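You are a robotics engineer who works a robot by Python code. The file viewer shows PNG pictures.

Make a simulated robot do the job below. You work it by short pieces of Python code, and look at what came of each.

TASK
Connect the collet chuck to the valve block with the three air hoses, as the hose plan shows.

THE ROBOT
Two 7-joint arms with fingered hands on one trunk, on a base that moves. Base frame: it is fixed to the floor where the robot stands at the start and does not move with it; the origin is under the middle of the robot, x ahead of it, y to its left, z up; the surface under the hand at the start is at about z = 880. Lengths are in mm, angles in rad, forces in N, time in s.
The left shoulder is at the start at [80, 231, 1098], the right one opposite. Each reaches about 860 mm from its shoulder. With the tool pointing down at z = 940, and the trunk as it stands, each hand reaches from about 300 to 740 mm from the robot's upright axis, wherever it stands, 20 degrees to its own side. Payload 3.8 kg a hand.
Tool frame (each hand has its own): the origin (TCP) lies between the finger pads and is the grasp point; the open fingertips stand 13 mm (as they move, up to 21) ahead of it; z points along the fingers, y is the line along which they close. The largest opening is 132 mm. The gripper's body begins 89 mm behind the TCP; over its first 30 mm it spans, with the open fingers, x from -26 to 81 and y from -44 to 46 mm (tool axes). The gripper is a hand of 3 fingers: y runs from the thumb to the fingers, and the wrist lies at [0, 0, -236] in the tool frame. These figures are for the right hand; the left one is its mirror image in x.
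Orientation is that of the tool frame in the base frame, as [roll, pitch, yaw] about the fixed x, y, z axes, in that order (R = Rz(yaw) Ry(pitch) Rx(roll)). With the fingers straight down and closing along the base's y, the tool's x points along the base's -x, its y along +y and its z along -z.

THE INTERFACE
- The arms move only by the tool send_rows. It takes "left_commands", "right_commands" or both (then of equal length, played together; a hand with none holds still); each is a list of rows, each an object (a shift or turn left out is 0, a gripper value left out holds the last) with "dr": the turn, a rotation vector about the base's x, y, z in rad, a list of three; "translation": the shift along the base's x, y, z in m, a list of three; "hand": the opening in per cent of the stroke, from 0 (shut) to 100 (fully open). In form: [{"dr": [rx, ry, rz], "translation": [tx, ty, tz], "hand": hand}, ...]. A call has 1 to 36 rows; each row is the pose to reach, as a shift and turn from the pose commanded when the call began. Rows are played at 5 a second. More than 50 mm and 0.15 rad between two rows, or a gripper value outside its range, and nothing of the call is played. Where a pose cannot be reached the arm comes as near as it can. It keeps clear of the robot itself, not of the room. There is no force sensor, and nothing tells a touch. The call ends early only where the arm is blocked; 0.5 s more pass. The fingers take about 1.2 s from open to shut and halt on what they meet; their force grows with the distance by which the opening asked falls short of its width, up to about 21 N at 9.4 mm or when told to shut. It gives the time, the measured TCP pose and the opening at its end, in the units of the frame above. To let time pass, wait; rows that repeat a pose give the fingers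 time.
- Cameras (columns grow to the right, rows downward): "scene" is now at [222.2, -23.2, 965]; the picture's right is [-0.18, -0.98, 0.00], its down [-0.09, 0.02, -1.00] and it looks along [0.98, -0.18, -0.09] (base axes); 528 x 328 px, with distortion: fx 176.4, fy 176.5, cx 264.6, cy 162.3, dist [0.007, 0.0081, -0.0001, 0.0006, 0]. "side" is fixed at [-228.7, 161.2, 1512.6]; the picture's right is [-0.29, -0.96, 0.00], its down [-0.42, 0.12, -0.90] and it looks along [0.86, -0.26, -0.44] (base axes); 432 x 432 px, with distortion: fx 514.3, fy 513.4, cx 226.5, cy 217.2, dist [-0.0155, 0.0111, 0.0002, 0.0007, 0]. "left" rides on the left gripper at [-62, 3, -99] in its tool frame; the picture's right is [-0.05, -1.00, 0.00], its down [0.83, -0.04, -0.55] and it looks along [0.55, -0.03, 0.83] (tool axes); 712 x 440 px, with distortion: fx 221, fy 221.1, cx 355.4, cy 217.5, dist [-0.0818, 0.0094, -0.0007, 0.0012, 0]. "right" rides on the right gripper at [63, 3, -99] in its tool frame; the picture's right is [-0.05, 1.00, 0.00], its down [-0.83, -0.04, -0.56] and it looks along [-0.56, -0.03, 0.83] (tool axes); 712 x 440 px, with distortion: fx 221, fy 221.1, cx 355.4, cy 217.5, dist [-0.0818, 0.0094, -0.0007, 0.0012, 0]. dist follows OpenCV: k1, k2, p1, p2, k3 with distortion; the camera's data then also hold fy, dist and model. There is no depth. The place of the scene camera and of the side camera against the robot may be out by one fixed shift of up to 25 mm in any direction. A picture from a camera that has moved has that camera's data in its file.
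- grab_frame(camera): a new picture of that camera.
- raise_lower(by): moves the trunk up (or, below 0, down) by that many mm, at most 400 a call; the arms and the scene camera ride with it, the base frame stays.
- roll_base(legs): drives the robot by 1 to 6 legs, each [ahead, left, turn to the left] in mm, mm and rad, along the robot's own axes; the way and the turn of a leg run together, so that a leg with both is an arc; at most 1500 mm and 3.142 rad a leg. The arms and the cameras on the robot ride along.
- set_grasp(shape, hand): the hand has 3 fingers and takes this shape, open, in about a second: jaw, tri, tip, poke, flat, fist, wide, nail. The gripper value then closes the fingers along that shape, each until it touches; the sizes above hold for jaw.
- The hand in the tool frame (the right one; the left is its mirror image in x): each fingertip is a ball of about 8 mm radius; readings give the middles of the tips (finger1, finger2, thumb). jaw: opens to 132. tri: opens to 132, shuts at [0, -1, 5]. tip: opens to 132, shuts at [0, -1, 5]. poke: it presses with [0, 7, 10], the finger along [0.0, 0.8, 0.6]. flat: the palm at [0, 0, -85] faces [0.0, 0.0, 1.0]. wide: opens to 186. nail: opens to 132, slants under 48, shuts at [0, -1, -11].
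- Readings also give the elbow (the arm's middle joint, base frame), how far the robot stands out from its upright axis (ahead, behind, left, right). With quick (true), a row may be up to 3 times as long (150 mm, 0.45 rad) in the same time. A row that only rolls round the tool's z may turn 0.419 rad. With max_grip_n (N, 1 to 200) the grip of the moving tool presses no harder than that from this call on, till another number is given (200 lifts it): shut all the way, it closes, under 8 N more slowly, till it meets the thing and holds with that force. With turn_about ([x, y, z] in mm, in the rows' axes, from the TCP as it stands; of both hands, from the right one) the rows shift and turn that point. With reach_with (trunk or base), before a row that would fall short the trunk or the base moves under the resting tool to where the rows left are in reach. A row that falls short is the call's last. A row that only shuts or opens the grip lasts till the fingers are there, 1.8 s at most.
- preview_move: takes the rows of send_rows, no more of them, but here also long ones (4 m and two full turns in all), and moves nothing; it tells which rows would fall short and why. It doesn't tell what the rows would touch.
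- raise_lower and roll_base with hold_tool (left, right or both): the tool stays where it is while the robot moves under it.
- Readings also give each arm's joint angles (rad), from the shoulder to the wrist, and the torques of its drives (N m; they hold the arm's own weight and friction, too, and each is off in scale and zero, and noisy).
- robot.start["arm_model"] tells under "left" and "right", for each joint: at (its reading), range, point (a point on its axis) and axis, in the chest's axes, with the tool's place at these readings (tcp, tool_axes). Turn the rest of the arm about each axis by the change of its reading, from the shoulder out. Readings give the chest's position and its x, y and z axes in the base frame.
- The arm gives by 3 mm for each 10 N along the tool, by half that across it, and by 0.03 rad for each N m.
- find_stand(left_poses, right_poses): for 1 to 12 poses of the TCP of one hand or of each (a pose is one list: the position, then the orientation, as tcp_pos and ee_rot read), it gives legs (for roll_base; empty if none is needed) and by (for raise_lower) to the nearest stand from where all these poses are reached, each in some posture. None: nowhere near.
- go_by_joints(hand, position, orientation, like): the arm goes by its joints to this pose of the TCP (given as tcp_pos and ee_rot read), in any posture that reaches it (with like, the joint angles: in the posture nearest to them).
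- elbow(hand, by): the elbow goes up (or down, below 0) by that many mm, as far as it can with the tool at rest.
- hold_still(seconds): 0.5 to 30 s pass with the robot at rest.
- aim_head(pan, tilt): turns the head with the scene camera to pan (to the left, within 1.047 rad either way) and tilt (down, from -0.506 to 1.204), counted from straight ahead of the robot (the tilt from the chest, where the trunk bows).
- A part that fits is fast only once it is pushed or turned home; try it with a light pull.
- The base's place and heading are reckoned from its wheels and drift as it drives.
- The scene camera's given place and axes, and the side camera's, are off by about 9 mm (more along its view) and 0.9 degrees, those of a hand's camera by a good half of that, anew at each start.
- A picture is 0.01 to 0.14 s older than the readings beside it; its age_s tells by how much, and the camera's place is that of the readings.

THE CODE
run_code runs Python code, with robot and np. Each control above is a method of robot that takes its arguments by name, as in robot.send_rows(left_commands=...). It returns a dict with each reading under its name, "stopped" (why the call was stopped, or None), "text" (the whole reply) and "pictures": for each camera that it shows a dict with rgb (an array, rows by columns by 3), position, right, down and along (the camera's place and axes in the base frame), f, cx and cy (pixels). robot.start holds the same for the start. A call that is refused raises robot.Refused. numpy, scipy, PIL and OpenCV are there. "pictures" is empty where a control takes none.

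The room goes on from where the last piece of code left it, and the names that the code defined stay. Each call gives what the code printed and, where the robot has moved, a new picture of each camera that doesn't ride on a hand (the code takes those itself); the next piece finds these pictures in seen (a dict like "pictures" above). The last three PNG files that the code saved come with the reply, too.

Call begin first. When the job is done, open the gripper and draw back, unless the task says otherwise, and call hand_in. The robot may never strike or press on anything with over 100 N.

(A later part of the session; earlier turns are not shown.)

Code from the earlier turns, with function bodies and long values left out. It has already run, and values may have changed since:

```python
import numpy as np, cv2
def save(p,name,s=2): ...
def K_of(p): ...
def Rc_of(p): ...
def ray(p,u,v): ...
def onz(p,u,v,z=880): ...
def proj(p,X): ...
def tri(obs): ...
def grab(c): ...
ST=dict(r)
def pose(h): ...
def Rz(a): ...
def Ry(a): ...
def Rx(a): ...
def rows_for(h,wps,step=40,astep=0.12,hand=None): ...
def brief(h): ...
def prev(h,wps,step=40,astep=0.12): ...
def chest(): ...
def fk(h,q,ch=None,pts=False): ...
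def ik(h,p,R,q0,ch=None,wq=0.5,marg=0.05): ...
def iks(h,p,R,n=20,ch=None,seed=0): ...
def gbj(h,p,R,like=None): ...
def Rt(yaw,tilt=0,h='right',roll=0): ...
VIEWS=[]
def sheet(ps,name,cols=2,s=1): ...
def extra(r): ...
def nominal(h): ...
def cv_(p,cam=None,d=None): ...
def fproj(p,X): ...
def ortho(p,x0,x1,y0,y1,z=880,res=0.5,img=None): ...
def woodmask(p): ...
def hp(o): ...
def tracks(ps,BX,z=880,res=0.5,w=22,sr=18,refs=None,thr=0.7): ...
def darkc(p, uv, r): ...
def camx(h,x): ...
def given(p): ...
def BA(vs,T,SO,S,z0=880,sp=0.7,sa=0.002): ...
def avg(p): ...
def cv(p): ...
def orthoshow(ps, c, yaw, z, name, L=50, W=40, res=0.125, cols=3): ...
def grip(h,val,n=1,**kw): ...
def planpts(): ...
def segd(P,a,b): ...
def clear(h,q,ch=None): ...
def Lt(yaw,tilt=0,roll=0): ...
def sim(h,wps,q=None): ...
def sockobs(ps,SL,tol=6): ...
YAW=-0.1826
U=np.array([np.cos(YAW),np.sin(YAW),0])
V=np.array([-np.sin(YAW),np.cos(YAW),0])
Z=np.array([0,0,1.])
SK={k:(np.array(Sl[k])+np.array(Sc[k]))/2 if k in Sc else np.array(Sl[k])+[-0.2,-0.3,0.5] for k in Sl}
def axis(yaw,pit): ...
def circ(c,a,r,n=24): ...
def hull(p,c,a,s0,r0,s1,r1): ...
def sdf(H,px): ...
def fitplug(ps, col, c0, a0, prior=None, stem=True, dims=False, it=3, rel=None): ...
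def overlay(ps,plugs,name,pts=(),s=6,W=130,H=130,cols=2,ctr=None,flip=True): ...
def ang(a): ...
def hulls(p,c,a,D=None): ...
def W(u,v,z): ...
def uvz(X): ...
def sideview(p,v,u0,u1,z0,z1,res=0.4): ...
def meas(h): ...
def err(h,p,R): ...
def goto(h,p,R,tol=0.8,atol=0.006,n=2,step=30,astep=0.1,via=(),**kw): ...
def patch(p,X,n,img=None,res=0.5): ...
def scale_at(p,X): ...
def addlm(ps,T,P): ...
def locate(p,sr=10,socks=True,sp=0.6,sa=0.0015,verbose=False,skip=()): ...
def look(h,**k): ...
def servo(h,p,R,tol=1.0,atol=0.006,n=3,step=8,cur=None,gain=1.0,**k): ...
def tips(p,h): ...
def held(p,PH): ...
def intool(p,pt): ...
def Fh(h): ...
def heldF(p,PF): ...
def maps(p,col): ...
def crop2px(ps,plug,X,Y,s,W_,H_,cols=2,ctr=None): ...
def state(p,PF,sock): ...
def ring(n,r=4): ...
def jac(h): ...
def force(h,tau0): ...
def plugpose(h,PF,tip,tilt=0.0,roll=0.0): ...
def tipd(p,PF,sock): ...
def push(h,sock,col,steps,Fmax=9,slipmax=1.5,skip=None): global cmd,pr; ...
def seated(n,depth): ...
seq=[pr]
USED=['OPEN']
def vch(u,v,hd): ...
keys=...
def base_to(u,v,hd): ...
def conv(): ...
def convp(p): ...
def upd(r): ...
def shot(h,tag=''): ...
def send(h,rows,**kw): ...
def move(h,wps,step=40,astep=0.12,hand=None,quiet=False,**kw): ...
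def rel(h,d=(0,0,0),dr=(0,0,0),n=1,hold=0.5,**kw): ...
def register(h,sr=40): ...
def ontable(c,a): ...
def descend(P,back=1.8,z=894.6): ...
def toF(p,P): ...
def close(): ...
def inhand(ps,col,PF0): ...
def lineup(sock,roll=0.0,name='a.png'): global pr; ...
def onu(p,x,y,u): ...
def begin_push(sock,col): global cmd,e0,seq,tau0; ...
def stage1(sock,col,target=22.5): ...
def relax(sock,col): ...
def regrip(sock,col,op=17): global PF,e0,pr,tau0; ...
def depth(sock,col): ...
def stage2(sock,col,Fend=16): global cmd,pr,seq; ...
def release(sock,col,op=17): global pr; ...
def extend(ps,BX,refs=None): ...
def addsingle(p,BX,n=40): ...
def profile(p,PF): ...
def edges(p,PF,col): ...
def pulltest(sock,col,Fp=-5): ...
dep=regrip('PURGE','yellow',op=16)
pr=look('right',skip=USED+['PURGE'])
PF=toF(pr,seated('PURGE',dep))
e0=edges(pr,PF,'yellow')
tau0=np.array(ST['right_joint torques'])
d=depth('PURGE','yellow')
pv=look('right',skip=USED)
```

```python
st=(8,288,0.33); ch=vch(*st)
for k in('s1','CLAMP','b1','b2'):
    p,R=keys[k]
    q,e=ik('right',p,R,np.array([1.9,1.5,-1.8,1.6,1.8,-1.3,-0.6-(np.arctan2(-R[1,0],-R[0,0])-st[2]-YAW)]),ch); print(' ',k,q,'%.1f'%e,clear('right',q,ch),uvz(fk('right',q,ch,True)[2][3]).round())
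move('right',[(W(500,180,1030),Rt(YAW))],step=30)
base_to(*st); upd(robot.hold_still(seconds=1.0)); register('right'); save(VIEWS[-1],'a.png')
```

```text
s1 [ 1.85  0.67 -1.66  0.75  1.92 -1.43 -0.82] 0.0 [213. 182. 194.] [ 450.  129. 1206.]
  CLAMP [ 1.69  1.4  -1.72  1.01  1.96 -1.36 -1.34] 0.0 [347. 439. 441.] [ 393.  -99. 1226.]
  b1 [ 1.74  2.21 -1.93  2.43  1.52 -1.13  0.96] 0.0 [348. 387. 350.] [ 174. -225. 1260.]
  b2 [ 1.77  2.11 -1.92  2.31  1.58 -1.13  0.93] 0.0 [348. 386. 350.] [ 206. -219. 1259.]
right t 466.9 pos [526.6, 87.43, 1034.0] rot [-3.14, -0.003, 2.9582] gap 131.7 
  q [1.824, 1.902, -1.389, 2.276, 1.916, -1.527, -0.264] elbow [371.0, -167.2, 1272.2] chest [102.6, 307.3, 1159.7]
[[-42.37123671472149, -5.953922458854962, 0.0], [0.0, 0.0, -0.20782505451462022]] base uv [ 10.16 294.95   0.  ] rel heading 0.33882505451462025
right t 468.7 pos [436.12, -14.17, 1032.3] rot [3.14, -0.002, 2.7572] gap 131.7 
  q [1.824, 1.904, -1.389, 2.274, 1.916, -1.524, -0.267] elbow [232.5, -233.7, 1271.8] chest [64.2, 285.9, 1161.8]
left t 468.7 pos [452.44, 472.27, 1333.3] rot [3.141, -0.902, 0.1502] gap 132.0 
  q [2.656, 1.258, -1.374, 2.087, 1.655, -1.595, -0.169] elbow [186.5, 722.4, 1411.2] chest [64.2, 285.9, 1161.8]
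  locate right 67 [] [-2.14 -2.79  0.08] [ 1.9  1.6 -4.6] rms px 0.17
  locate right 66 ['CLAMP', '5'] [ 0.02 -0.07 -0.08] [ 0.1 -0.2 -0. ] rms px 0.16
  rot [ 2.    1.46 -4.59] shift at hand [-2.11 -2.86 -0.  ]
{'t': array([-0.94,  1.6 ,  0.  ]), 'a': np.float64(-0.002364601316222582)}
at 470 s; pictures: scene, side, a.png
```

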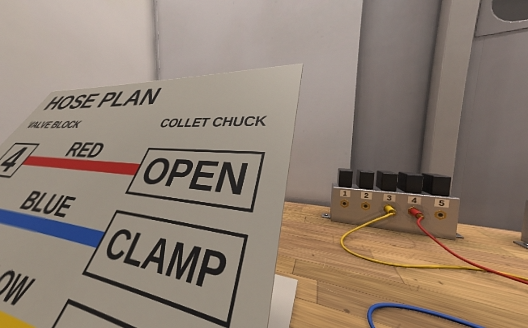

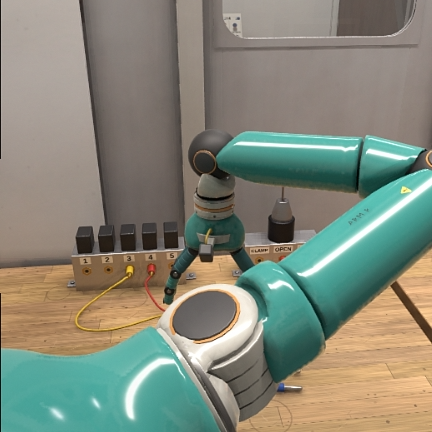

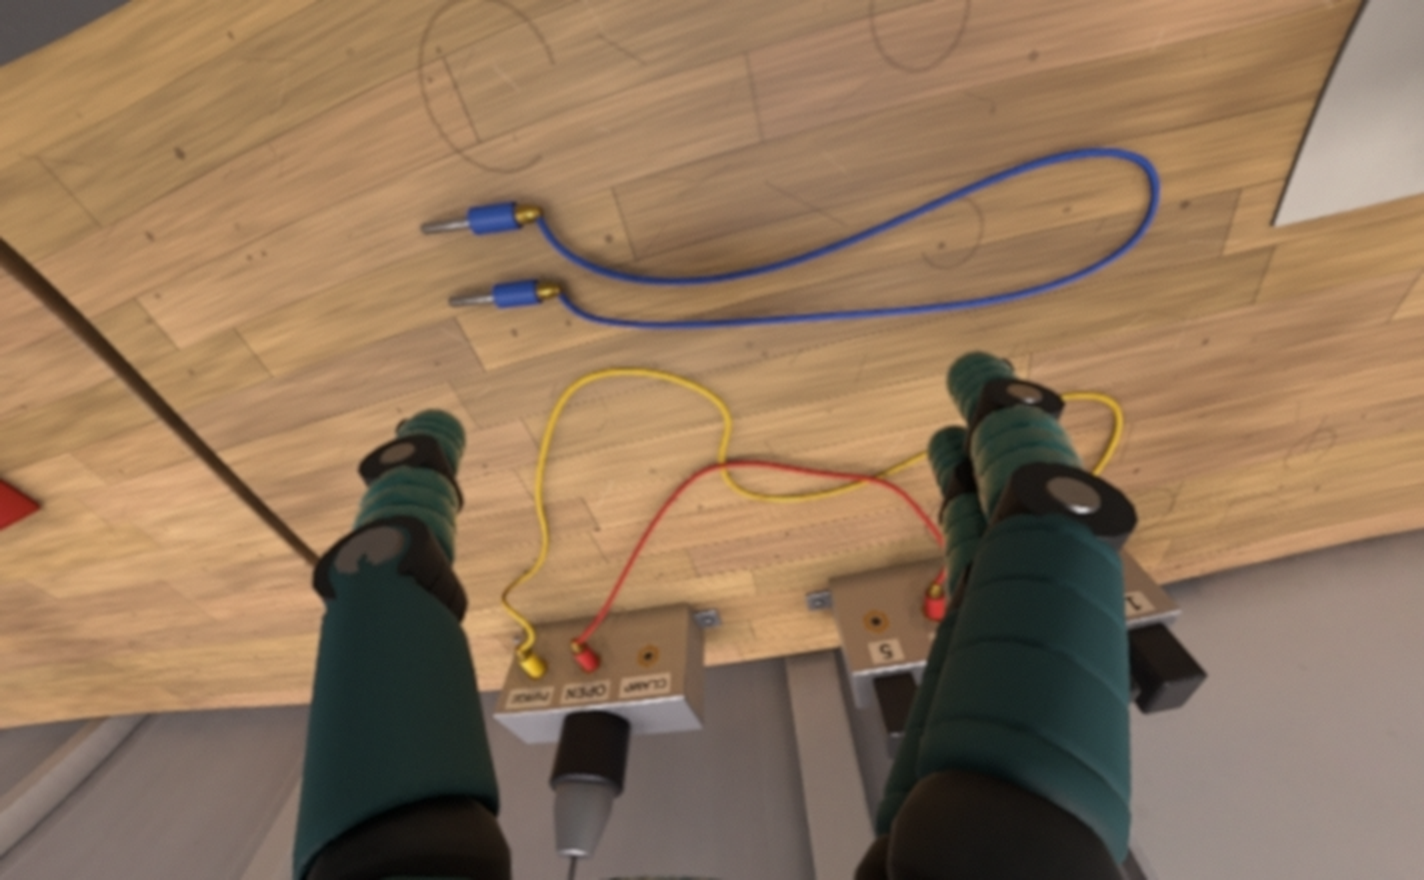

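```python
v0=look('right',skip=USED,verbose=True)
ini=[]
for b_,t_ in (((493,218),(422,229)),((517,293),(450,302))):
    g=onz(v0,b_[0]/2,b_[1]/2,887.2); t=onz(v0,t_[0]/2,t_[1]/2,887.2); ini.append((g,(t-g)/np.linalg.norm(t-g))); print(uvz(g),np.degrees(ang(ini[-1][1])))
grip('right',40)
w=[(W(425,-15,965),Rt(-0.9)),(W(400,-40,940),Rt(-1.75))]; sim('right',w)
BV=[v0]
for c in w:
    move('right',[c],step=25,quiet=True); upd(robot.hold_still(seconds=0.5)); BV.append(look('right',skip=USED,verbose=True))
addsingle(BV[1],(220,480,-300,60)); BV[2]=locate(BV[2],skip=USED,verbose=True); addsingle(BV[2],(220,480,-300,60))
B1=fitplug(BV,'blue',*ini[0],prior=ontable,it=4); B2=fitplug(BV,'blue',*ini[1],prior=ontable,it=4)
for P in(B1,B2): print(uvz(P[0]),np.degrees(ang(P[1])))
overlay(BV,[B1,B2],'a.png',W=130,H=130,s=4,cols=3,ctr=(B1[0]+B2[0])/2+B1[1]*8)
```

```text
locate right 66 ['CLAMP', '5'] [-0.14  0.14 -0.1 ] [ 1.3  0.8 -0. ] rms px 0.17
[367.94 -32.43 887.2 ] [-109.62    0.  ]
[406.62 -38.07 887.2 ] [-109.24    0.  ]
gap 52.0 [[11.5, 34.3, 4.7], [-12.4, 34.0, 5.1], [-0.4, -36.6, 4.0]]
[415.21 -91.93 965.  ] q [ 1.67  2.1  -1.56  2.28  1.77 -1.31 -0.  ] err 0.0 clear [348. 331. 287.] elbow [ 170. -248. 1271.]
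[ 386.09 -111.97  940.  ] q [ 1.6   2.19 -1.62  2.34  1.72 -1.21  0.79] err 0.0 clear [348. 369. 332.] elbow [ 139. -248. 1276.]
  locate right 36 ['5'] [0.48 0.32 0.36] [ 0.7  0.1 -0.3] rms px 0.13
  locate right 37 [] [-0.14  0.11  0.49] [ 1.3 -0.9 -0.4] rms px 0.42
added 20
  locate right 56 [] [ 0.39 -0.51 -0.44] [ 0.5 -0.3  0.9] rms px 0.28
added 9
[367.99 -31.54 887.19] [-110.13    0.14]
[406.59 -37.93 887.15] [-109.61    0.03]
at 476 s; pictures: scene, side, a.png
```

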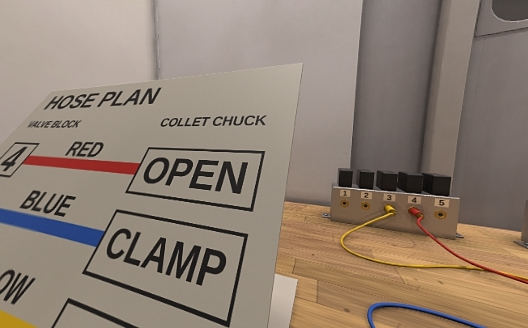

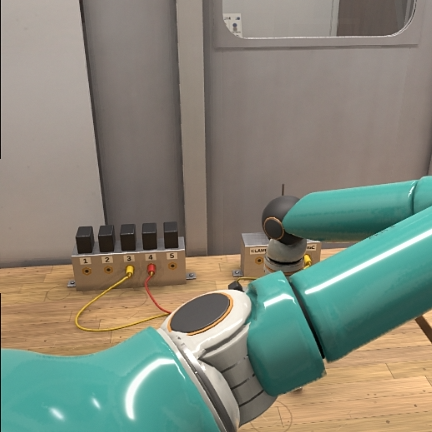

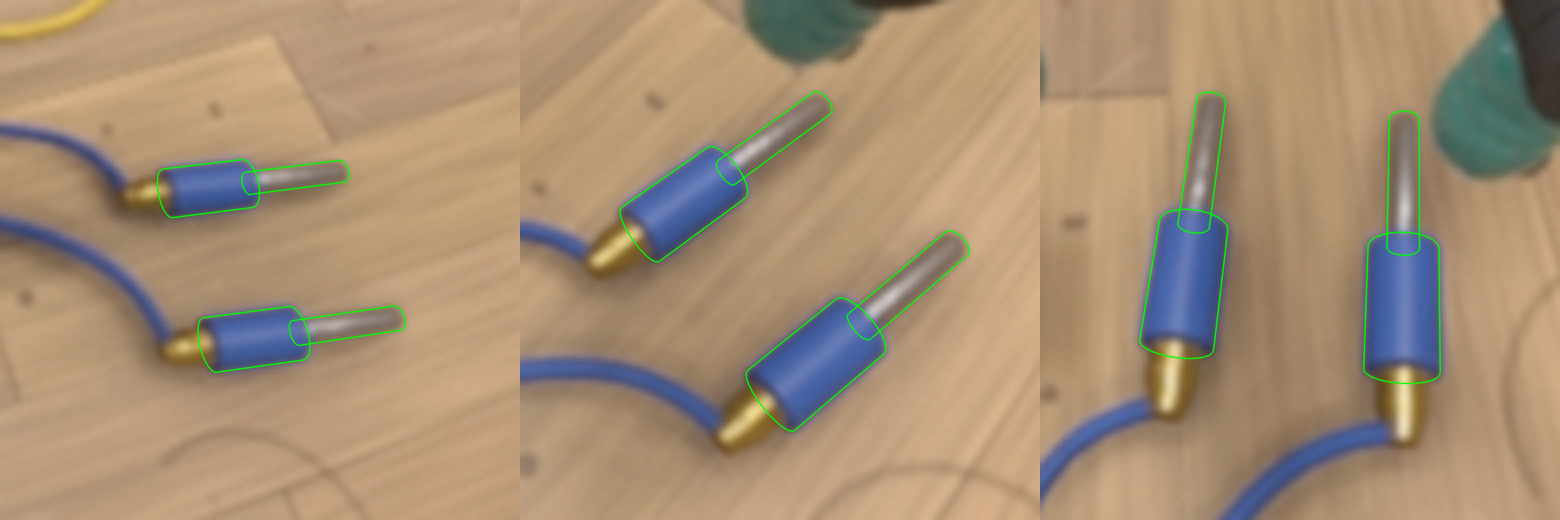

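```python
grip('right',19)
gy=ang(B2[1])[0]; move('right',[(B2[0]+[0,0,32],Rt(gy))],step=15,quiet=True); upd(robot.hold_still(seconds=0.5))
v=look('right',skip=USED,verbose=True); B2=fitplug(BV[1:]+[v],'blue',*B2,prior=ontable); print(uvz(B2[0]),np.degrees(ang(B2[1])))
pg=descend(B2,z=894.4); PF0=toF(pg,B2); print(PF0[0],np.degrees(ang(PF0[1])))
close(); pg2=look('right',skip=USED); PF0=toF(pg2,B2); print(PF0[0],np.degrees(ang(PF0[1])))
rel('right',(0,0,40),n=5); ph=look('right',skip=USED)
PF=inhand([ph],'blue',PF0); print(edges(ph,PF,'blue'))
overlay([intool(pg,pg),intool(ph,ph)],[PF],'a.png',W=110,H=120,s=7)
```

```text
gap 24.9 [[13.0, 19.1, 4.1], [-12.4, 19.3, 5.0], [0.2, -18.7, 2.9]]
  locate right 57 [] [ 0.02  0.12 -1.05] [ 1.1  0.7 -0.4] rms px 0.19
[406.52 -38.03 887.19] [-109.9    -0.22]
right at uvz [407.14 -36.13 908.36] err [-0.34 -0.06  0.04] [1. 1. 1.] (55, []) t 480.2
right at uvz [406.89 -36.13 896.64] err [-0.1  -0.1   0.26] [2. 1. 1.] (50, []) t 481.4
right at uvz [406.86 -36.13 894.2 ] err [-0.07 -0.11  0.2 ] [2. 1. 1.] (43, []) t 482.5
[ 1.92 -0.04 -7.01] [ 0.06 -0.3 ]
gap 9.3 [[11.3, 12.5, 5.2], [-12.0, 12.2, 5.3], [0.4, -13.5, 4.4]]
gap 9.5 [[11.9, 11.8, 4.6], [-12.0, 12.2, 5.3], [0.1, -12.7, 2.6]]
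[ 1.96 -0.05 -7.04] [ 0.06 -0.31]
in hand [ 2.17  0.38 -6.49] [-4.22 -0.22] tip [42.56 -2.6  -6.64]
[-12.9  11.6]
at 487 s; pictures: scene, side, a.png
```

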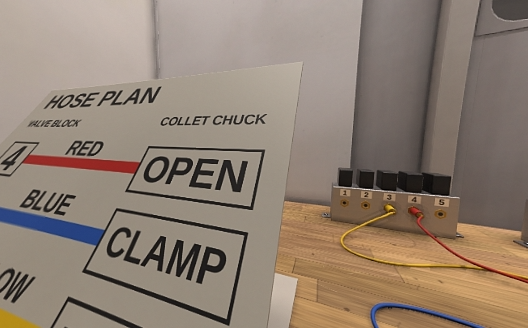

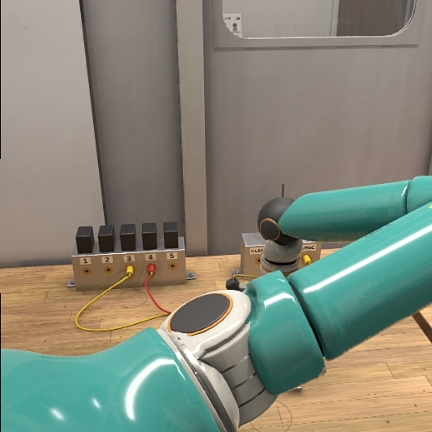

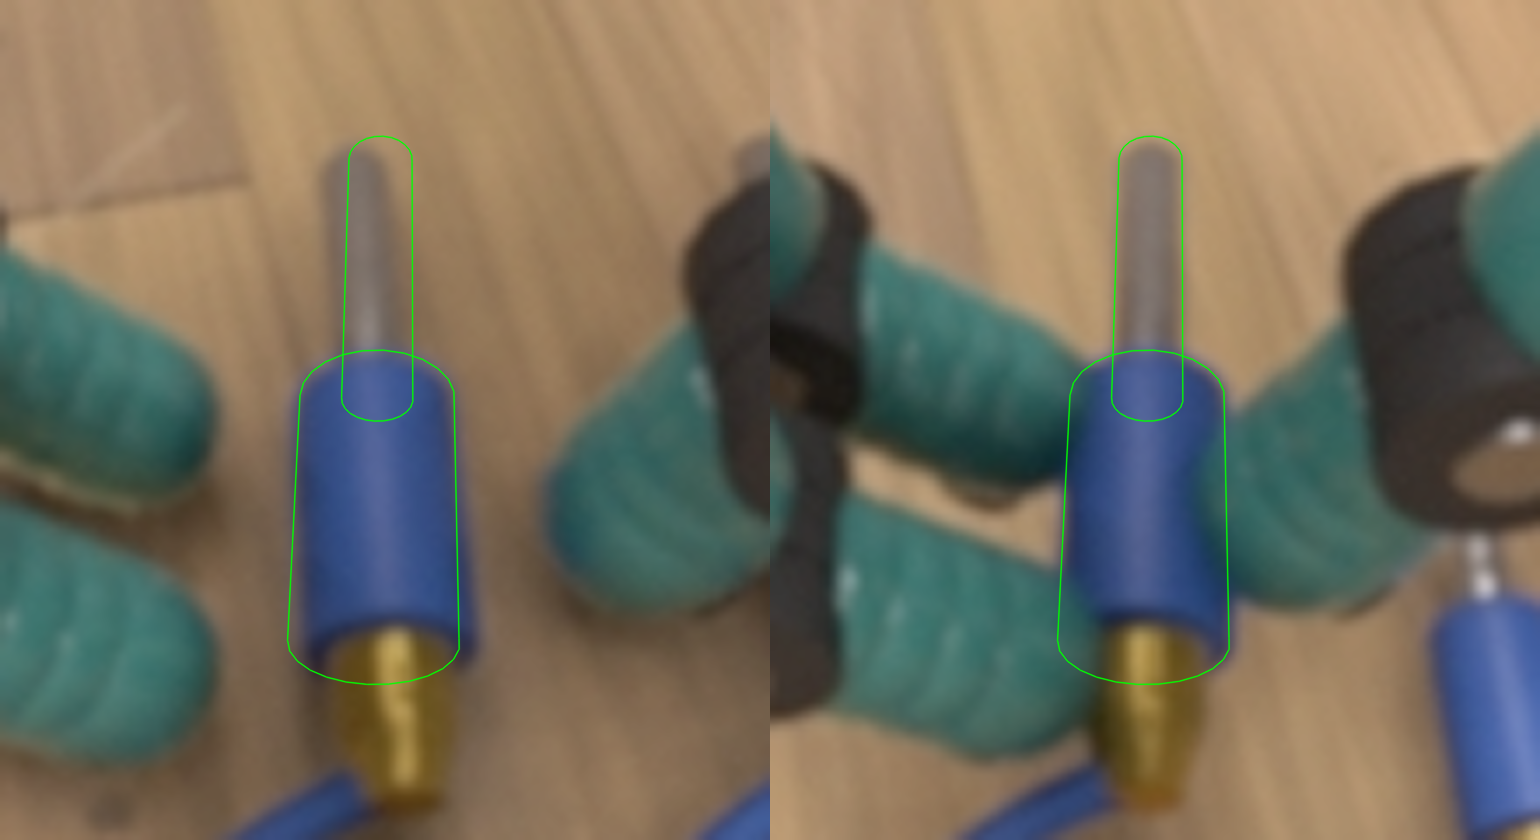

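```python
RO=0.1
tp,TR=plugpose('right',PF,SK['1']-35*U,roll=RO)
w=[(W(480,30,950),Rt(-1.0)),(W(545,170,955),Rt(YAW)),(W(585,300,953),TR),(tp,TR)]; sim('right',w+[(tp+75*U,TR)])
move('right',w,step=20,astep=0.1); upd(robot.hold_still(seconds=0.5)); print(clear('right',ST['right_joint angles']))
ph2=look('right',skip=USED,verbose=True); print(edges(ph,PF,'blue'),edges(ph2,PF,'blue'))
save(ph2,'b.png'); overlay([intool(ph2,ph2)],[PF],'a.png',W=110,H=120,s=7)
```

```text
[477.47 -57.66 950.  ] q [ 1.65  1.85 -1.52  2.13  1.75 -1.31  0.19] err 0.0 clear [346. 322. 286.] elbow [ 247. -235. 1258.]
[566.81  68.21 955.  ] q [ 1.73  1.38 -1.46  1.84  1.74 -1.41 -0.42] err 0.0 clear [346. 211. 174.] elbow [ 376. -158. 1235.]
[629.75 188.78 953.  ] q [ 1.76  1.03 -1.43  1.51  1.76 -1.37 -0.47] err 0.0 clear [310. 156. 117.] elbow [ 439.  -67. 1216.]
[667.45 191.98 936.44] q [ 1.74  0.93 -1.44  1.3   1.76 -1.37 -0.59] err 0.0 clear [288. 179. 143.] elbow [ 450.  -40. 1202.]
[741.21 178.36 936.44] q [ 1.76  0.71 -1.42  0.74  1.79 -1.44 -0.93] err 0.0 clear [227. 201. 212.] elbow [ 466.   28. 1185.]
right t 493.1 pos [668.91, 193.22, 937.1] rot [3.047, 0.007, 3.0286] gap 8.7 
  q [1.745, 0.92, -1.445, 1.276, 1.766, -1.372, -0.599] elbow [451.6, -35.5, 1201.0] chest [64.4, 284.8, 1161.2]
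[287. 180. 145.]
  locate right 29 ['5', '2', '1'] [ 0.63 -0.04 -0.44] [-1.5  0.4 -0.7] rms px 0.34
[-12.9  11.6] [-13.   10.6]
at 494 s; pictures: scene, side, b.png, a.png
```

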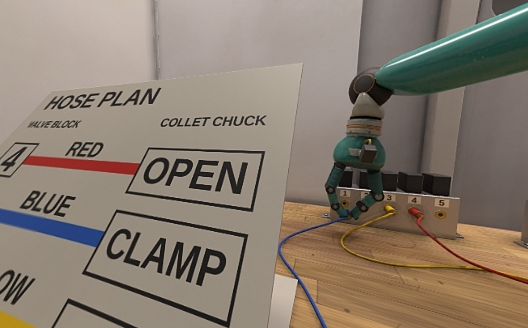

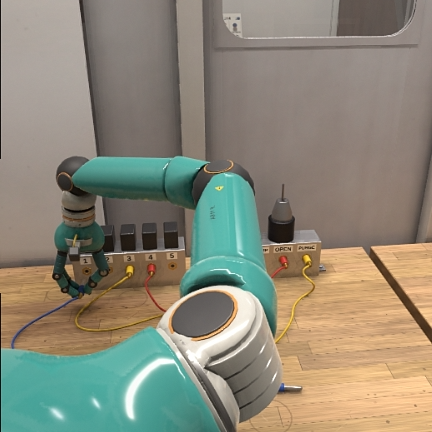

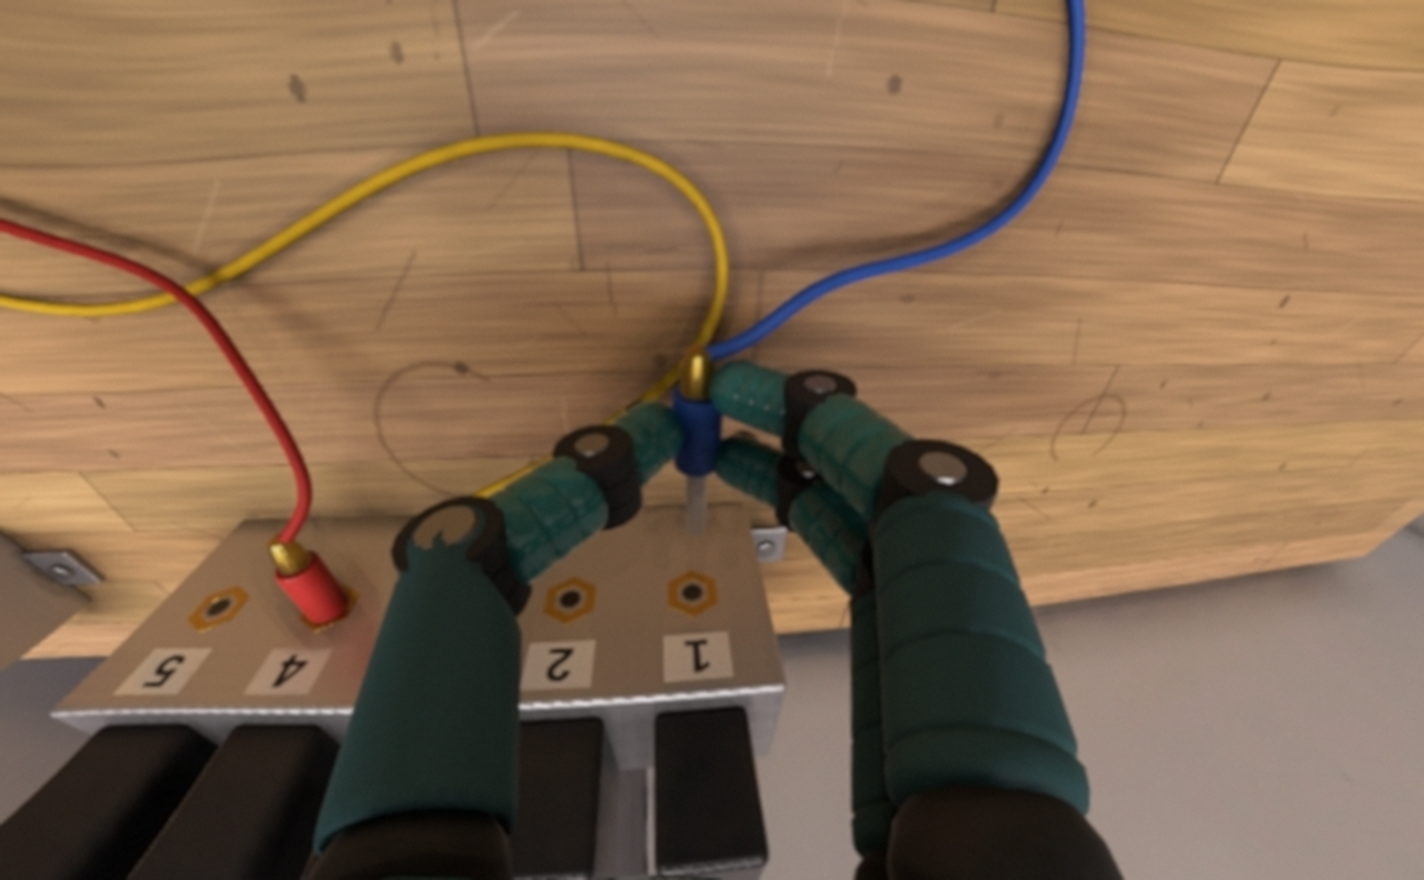

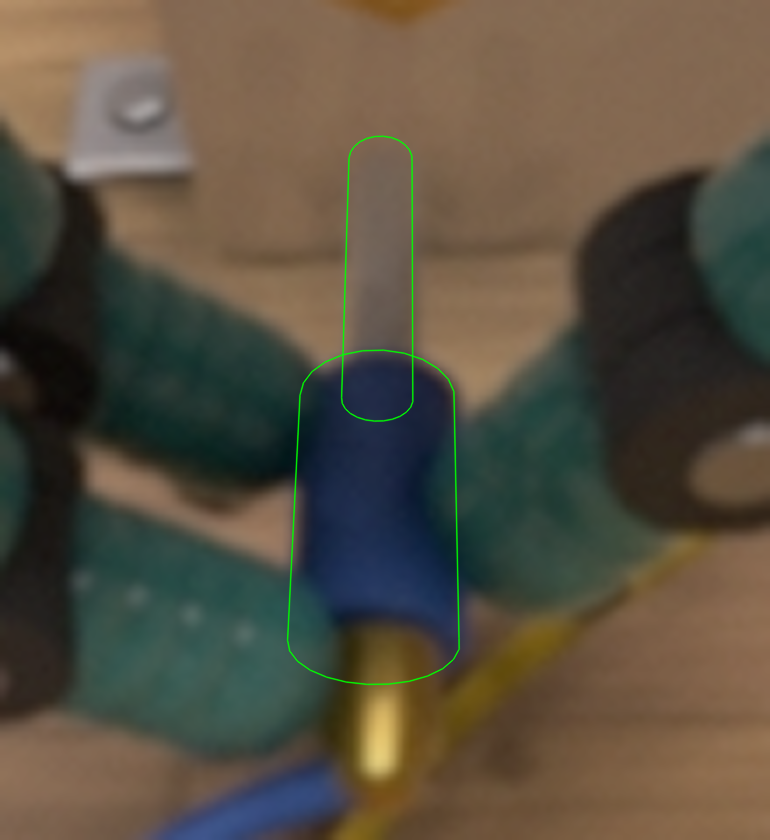

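```python
PF=(np.array([2.1,-0.1,-6.55]),axis(np.radians(-4.1),0.0))
lineup('1',roll=RO,name='b.png')
begin_push('1','blue'); push('right','1','blue',[3.5,3.5,3.5],Fmax=3)
overlay(seq[-3:],[],'a.png',pts=[ring('1')],W=100,H=130,s=5,ctr=SK['1']-20*U,cols=3)
```

```text
right at uvz [650.84 310.98 936.81] err [ 0.62 -0.63 -0.24] [-2. -1.  2.] (15, ['5', '1']) t 495.4
  tip-socket (u,v,z) [-5.73  0.45  0.18] angle [-0.11 -0.08] gap 8.7 tau [20.77, 3.49, 3.73, -0.35, 0.07, 0.01, 0.02]
cmd -2.2 tip [-2.34 -0.43  0.03] F [-0.01  0.    0.05] slip [0.  0.1] gap 8.7 ang [-0.1  -0.08]
cmd 1.3 tip [ 0.4   0.37 -0.79] F [ 0.26  0.2  -0.45] slip [-0.6  0.5] gap 8.7 ang [-0.09  0.01]
cmd 4.8 tip [ 3.39  0.51 -0.68] F [ 0.28  0.16 -0.37] slip [-0.6  0.4] gap 8.7 ang [-0.11  0.02]
at 498 s; pictures: scene, side, b.png, a.png
```

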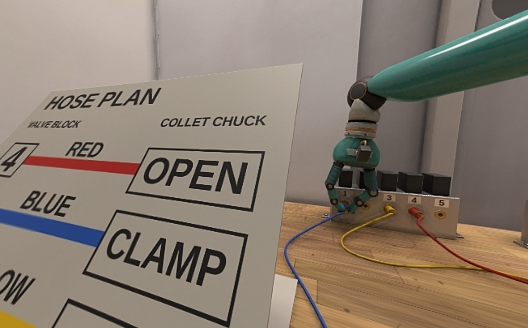

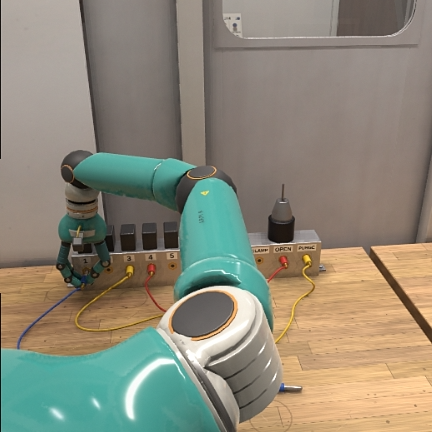

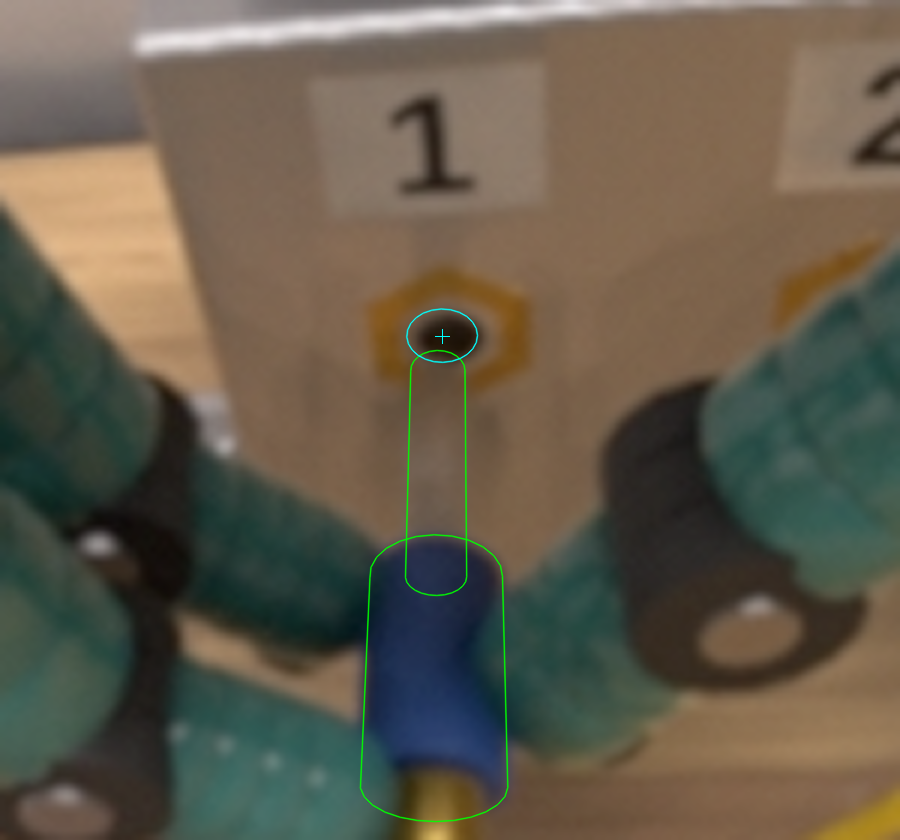

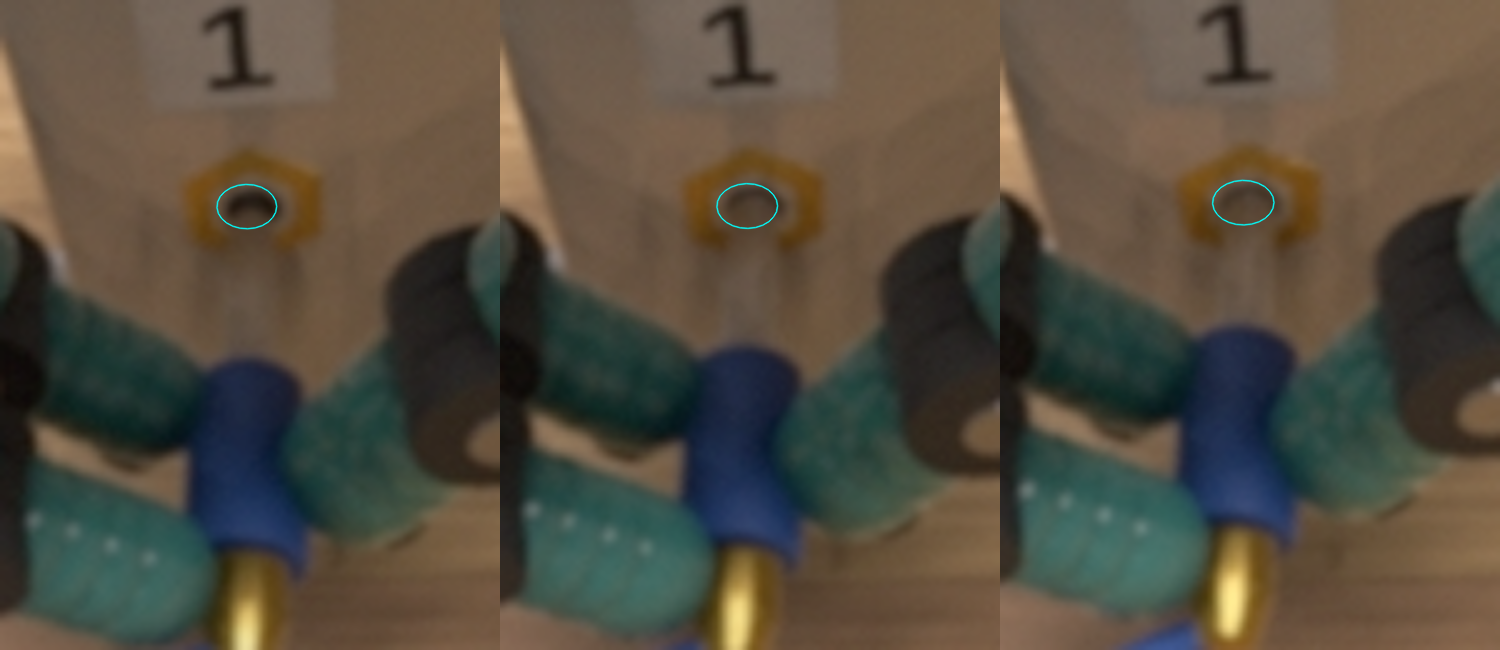

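```python
SK['1']=SK['1']-0.7*V
rel('right',-1.0*V+0.8*Z); pr=look('right',skip=USED+['1']); print(tipd(pr,PF,'1'),force('right',tau0),edges(pr,PF,'blue')-e0)
stage1('1','blue',target=21.5); dep=regrip('1','blue',op=17)
```

```text
[ 3.92 -0.22  0.63] [ 0.19 -0.48 -0.13] [-0.4  0.2]
cmd 7.8 tip [ 6.85 -0.08  0.67] F [ 1.68 -0.67  0.08] slip [-0.5 -0.1] gap 8.7 ang [-0.01 -0.07]
cmd 10.8 tip [8.68 0.16 0.39] F [ 4.27 -0.01 -0.71] slip [-0.7  0. ] gap 9.0 ang [-0.08 -0.2 ]
cmd 13.8 tip [9.85 0.59 0.22] F [ 8.36  0.81 -0.76] slip [-1.  -0.3] gap 9.1 ang [-0.06 -0.48]
cmd 16.8 tip [13.54  0.14  0.57] F [ 6.33 -0.13 -1.09] slip [-0.9 -0.1] gap 9.1 ang [ 0.01 -0.29]
cmd 19.8 tip [15.51 -0.02  0.85] F [ 9.8   0.41 -1.33] slip [-1.2 -0.4] gap 9.1 ang [ 0.09 -0.49]
cmd 21.8 tip [16.43 -0.07  1.  ] F [ 9.79  0.25 -1.07] slip [-1.2 -0.4] gap 9.1 ang [ 0.07 -0.51]
cmd 23.8 tip [17.57  0.16  1.03] F [12.02  0.81 -0.98] slip [-1.4 -0.5] gap 9.1 ang [ 0.29 -0.57]
cmd 25.8 tip [20.32  0.05  1.22] F [10.47  0.21 -1.24] slip [-1.3 -0.6] gap 8.7 ang [ 0.28 -0.49]
cmd 27.8 tip [20.76  0.19  1.02] F [12.04  1.22 -2.57] slip [-1.4 -0.6] gap 8.7 ang [ 0.35 -0.59]
cmd 29.8 tip [22.48  0.13  1.1 ] F [12.22  0.64 -2.69] slip [-1.4 -0.7] gap 8.7 ang [ 0.36 -0.55]
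cmd 23.7 tip [21.89 -0.31  1.31] F [ 3.8   0.49 -2.56] slip [-0.7 -0.1] gap 8.9 ang [ 0.14 -0.19]
cmd 21.8 tip [21.68 -0.46  1.3 ] F [ 1.64 -0.33 -4.39] slip [-0.4  0.1] gap 8.8 ang [0.13 0.02]
gap 22.8 [[11.8, 20.7, 4.8], [-11.5, 19.4, 5.3], [-0.6, -20.0, 4.1]]
right at uvz [671.7  310.13 936.33] err [-0.51 -0.19 -0.31] [ 0. -0. -0.] (14, ['5']) t 514.9
depth 21.275870145443214 [ 8.19 -0.91 -6.28] [-12.   12.7]
at 515 s; pictures: scene, side, a.png
```

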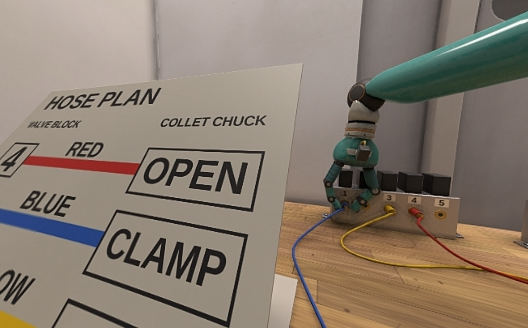

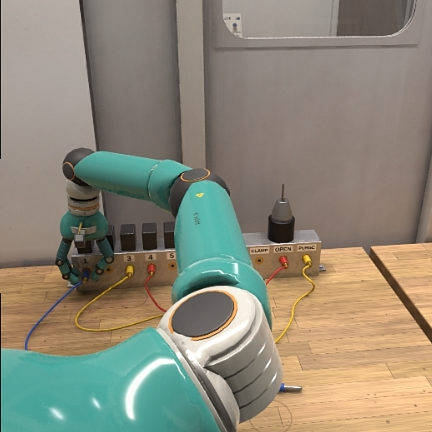

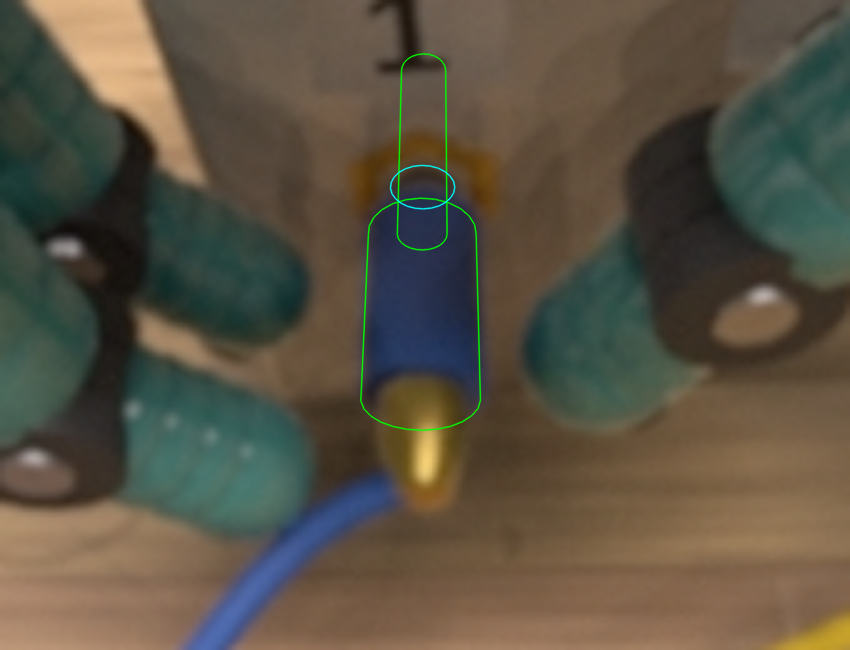

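```python
stage2('1','blue',Fend=16)
overlay([seq[0],seq[-1]],[seated('1',27.4)],'b.png',pts=[ring('1')],W=100,H=130,s=6,ctr=SK['1']-20*U)
d=depth('1','blue')
if d>26.2:
    pulltest('1','blue'); pb=release('1','blue',op=17); save(pb,'c.png')
```

```text
gap 7.8 [[12.0, 9.7, 8.0], [-12.1, 10.7, 4.5], [-0.9, -18.6, 3.8]]
gap 7.9 [[12.7, 8.7, 5.8], [-11.8, 10.9, 5.3], [-0.7, -13.9, 3.2]]
closed [ 1.22 -1.51  0.62] 21.513391992902747
cmd 25.0 tip [21.58  0.46 -0.73] F [ 7.16 -1.12 -0.58] slip [0.  0.2] gap 7.9 ang [-0.03 -0.33]
cmd 27.0 tip [22.87  0.62 -0.43] F [ 8.8  -0.45  0.62] slip [-0.2  0.1] gap 7.8 ang [-0.03 -0.39]
    depth 22.7
cmd 29.0 tip [25.4   0.52 -0.22] F [ 8.45 -1.49  0.95] slip [-0.7 -0.8] gap 7.7 ang [-0.01 -0.4 ]
    depth 24.7
cmd 31.0 tip [26.66  0.26 -0.15] F [ 9.63 -1.08  0.88] slip [-0.9 -1.1] gap 7.7 ang [ 0.   -0.48]
    depth 25.8
cmd 33.0 tip [27.68  0.46 -0.26] F [10.32 -0.91  0.9 ] slip [-0.9 -1.3] gap 7.7 ang [ 0.04 -0.53]
    depth 26.8
cmd 35.0 tip [27.96  0.61 -0.43] F [12.67 -0.43  1.15] slip [-1.2 -1.5] gap 7.7 ang [ 0.05 -0.73]
    depth 26.8
cmd 37.0 tip [28.33  0.68 -0.47] F [16.68 -0.35  1.52] slip [-1.6 -2.2] gap 7.7 ang [ 0.1  -0.84]
    depth 26.7
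cmd 28.7 tip [27.38  0.28  0.1 ] F [ 2.28 -1.87 -0.07] slip [-0.5 -0.6] gap 7.6 ang [-0.13 -0.16]
cmd 27.5 tip [27.34  0.21  0.16] F [ 1.45 -2.31  0.06] slip [-0.4 -0.7] gap 7.6 ang [-0.14 -0.12]
cmd 26.0 tip [27.18  0.27  0.26] F [-0.4  -2.16  0.04] slip [-0.2 -0.5] gap 7.6 ang [-0.19 -0.01]
cmd 24.5 tip [27.04  0.14  0.38] F [-2.52 -1.73 -0.13] slip [0. 0.] gap 7.6 ang [-0.22  0.11]
cmd 23.0 tip [26.7  -0.2   0.64] F [-6.02 -2.32 -0.56] slip [0.3 0.3] gap 7.6 ang [-0.25  0.31]
PULL -6.0 N: depth 26.9 -> 27.0
cmd 29.0 tip [27.26  0.04  0.24] F [ 2.74 -1.78  0.66] slip [-0.4 -0.4] gap 7.6 ang [-0.1  -0.12]
cmd 32.0 tip [27.7   0.29 -0.01] F [ 7.83 -0.73  0.75] slip [-0.9 -1.2] gap 7.6 ang [-0.   -0.41]
cmd 33.5 tip [27.86  0.59 -0.1 ] F [10.22  0.07  0.85] slip [-1.1 -1.6] gap 7.6 ang [ 0.03 -0.52]
cmd 35.0 tip [27.96  0.71 -0.3 ] F [10.87  0.33 -0.47] slip [-1.1 -1.6] gap 7.6 ang [ 0.   -0.53]
cmd 36.5 tip [28.31  0.71 -0.35] F [14.69  0.39  1.01] slip [-1.5 -2.1] gap 7.6 ang [ 0.02 -0.77]
reseated 26.8
cmd 29.2 tip [27.44  0.44  0.08] F [ 1.79 -0.41 -1.87] slip [-0.6 -0.6] gap 7.6 ang [-0.14 -0.07]
gap 25.9 [[11.7, 20.5, 4.8], [-11.7, 20.3, 4.1], [0.1, -21.4, 4.6]]
edges vs 27.4 seat [-11.7  12.9]
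at 541 s; pictures: scene, side, b.png, a.png, c.png
```

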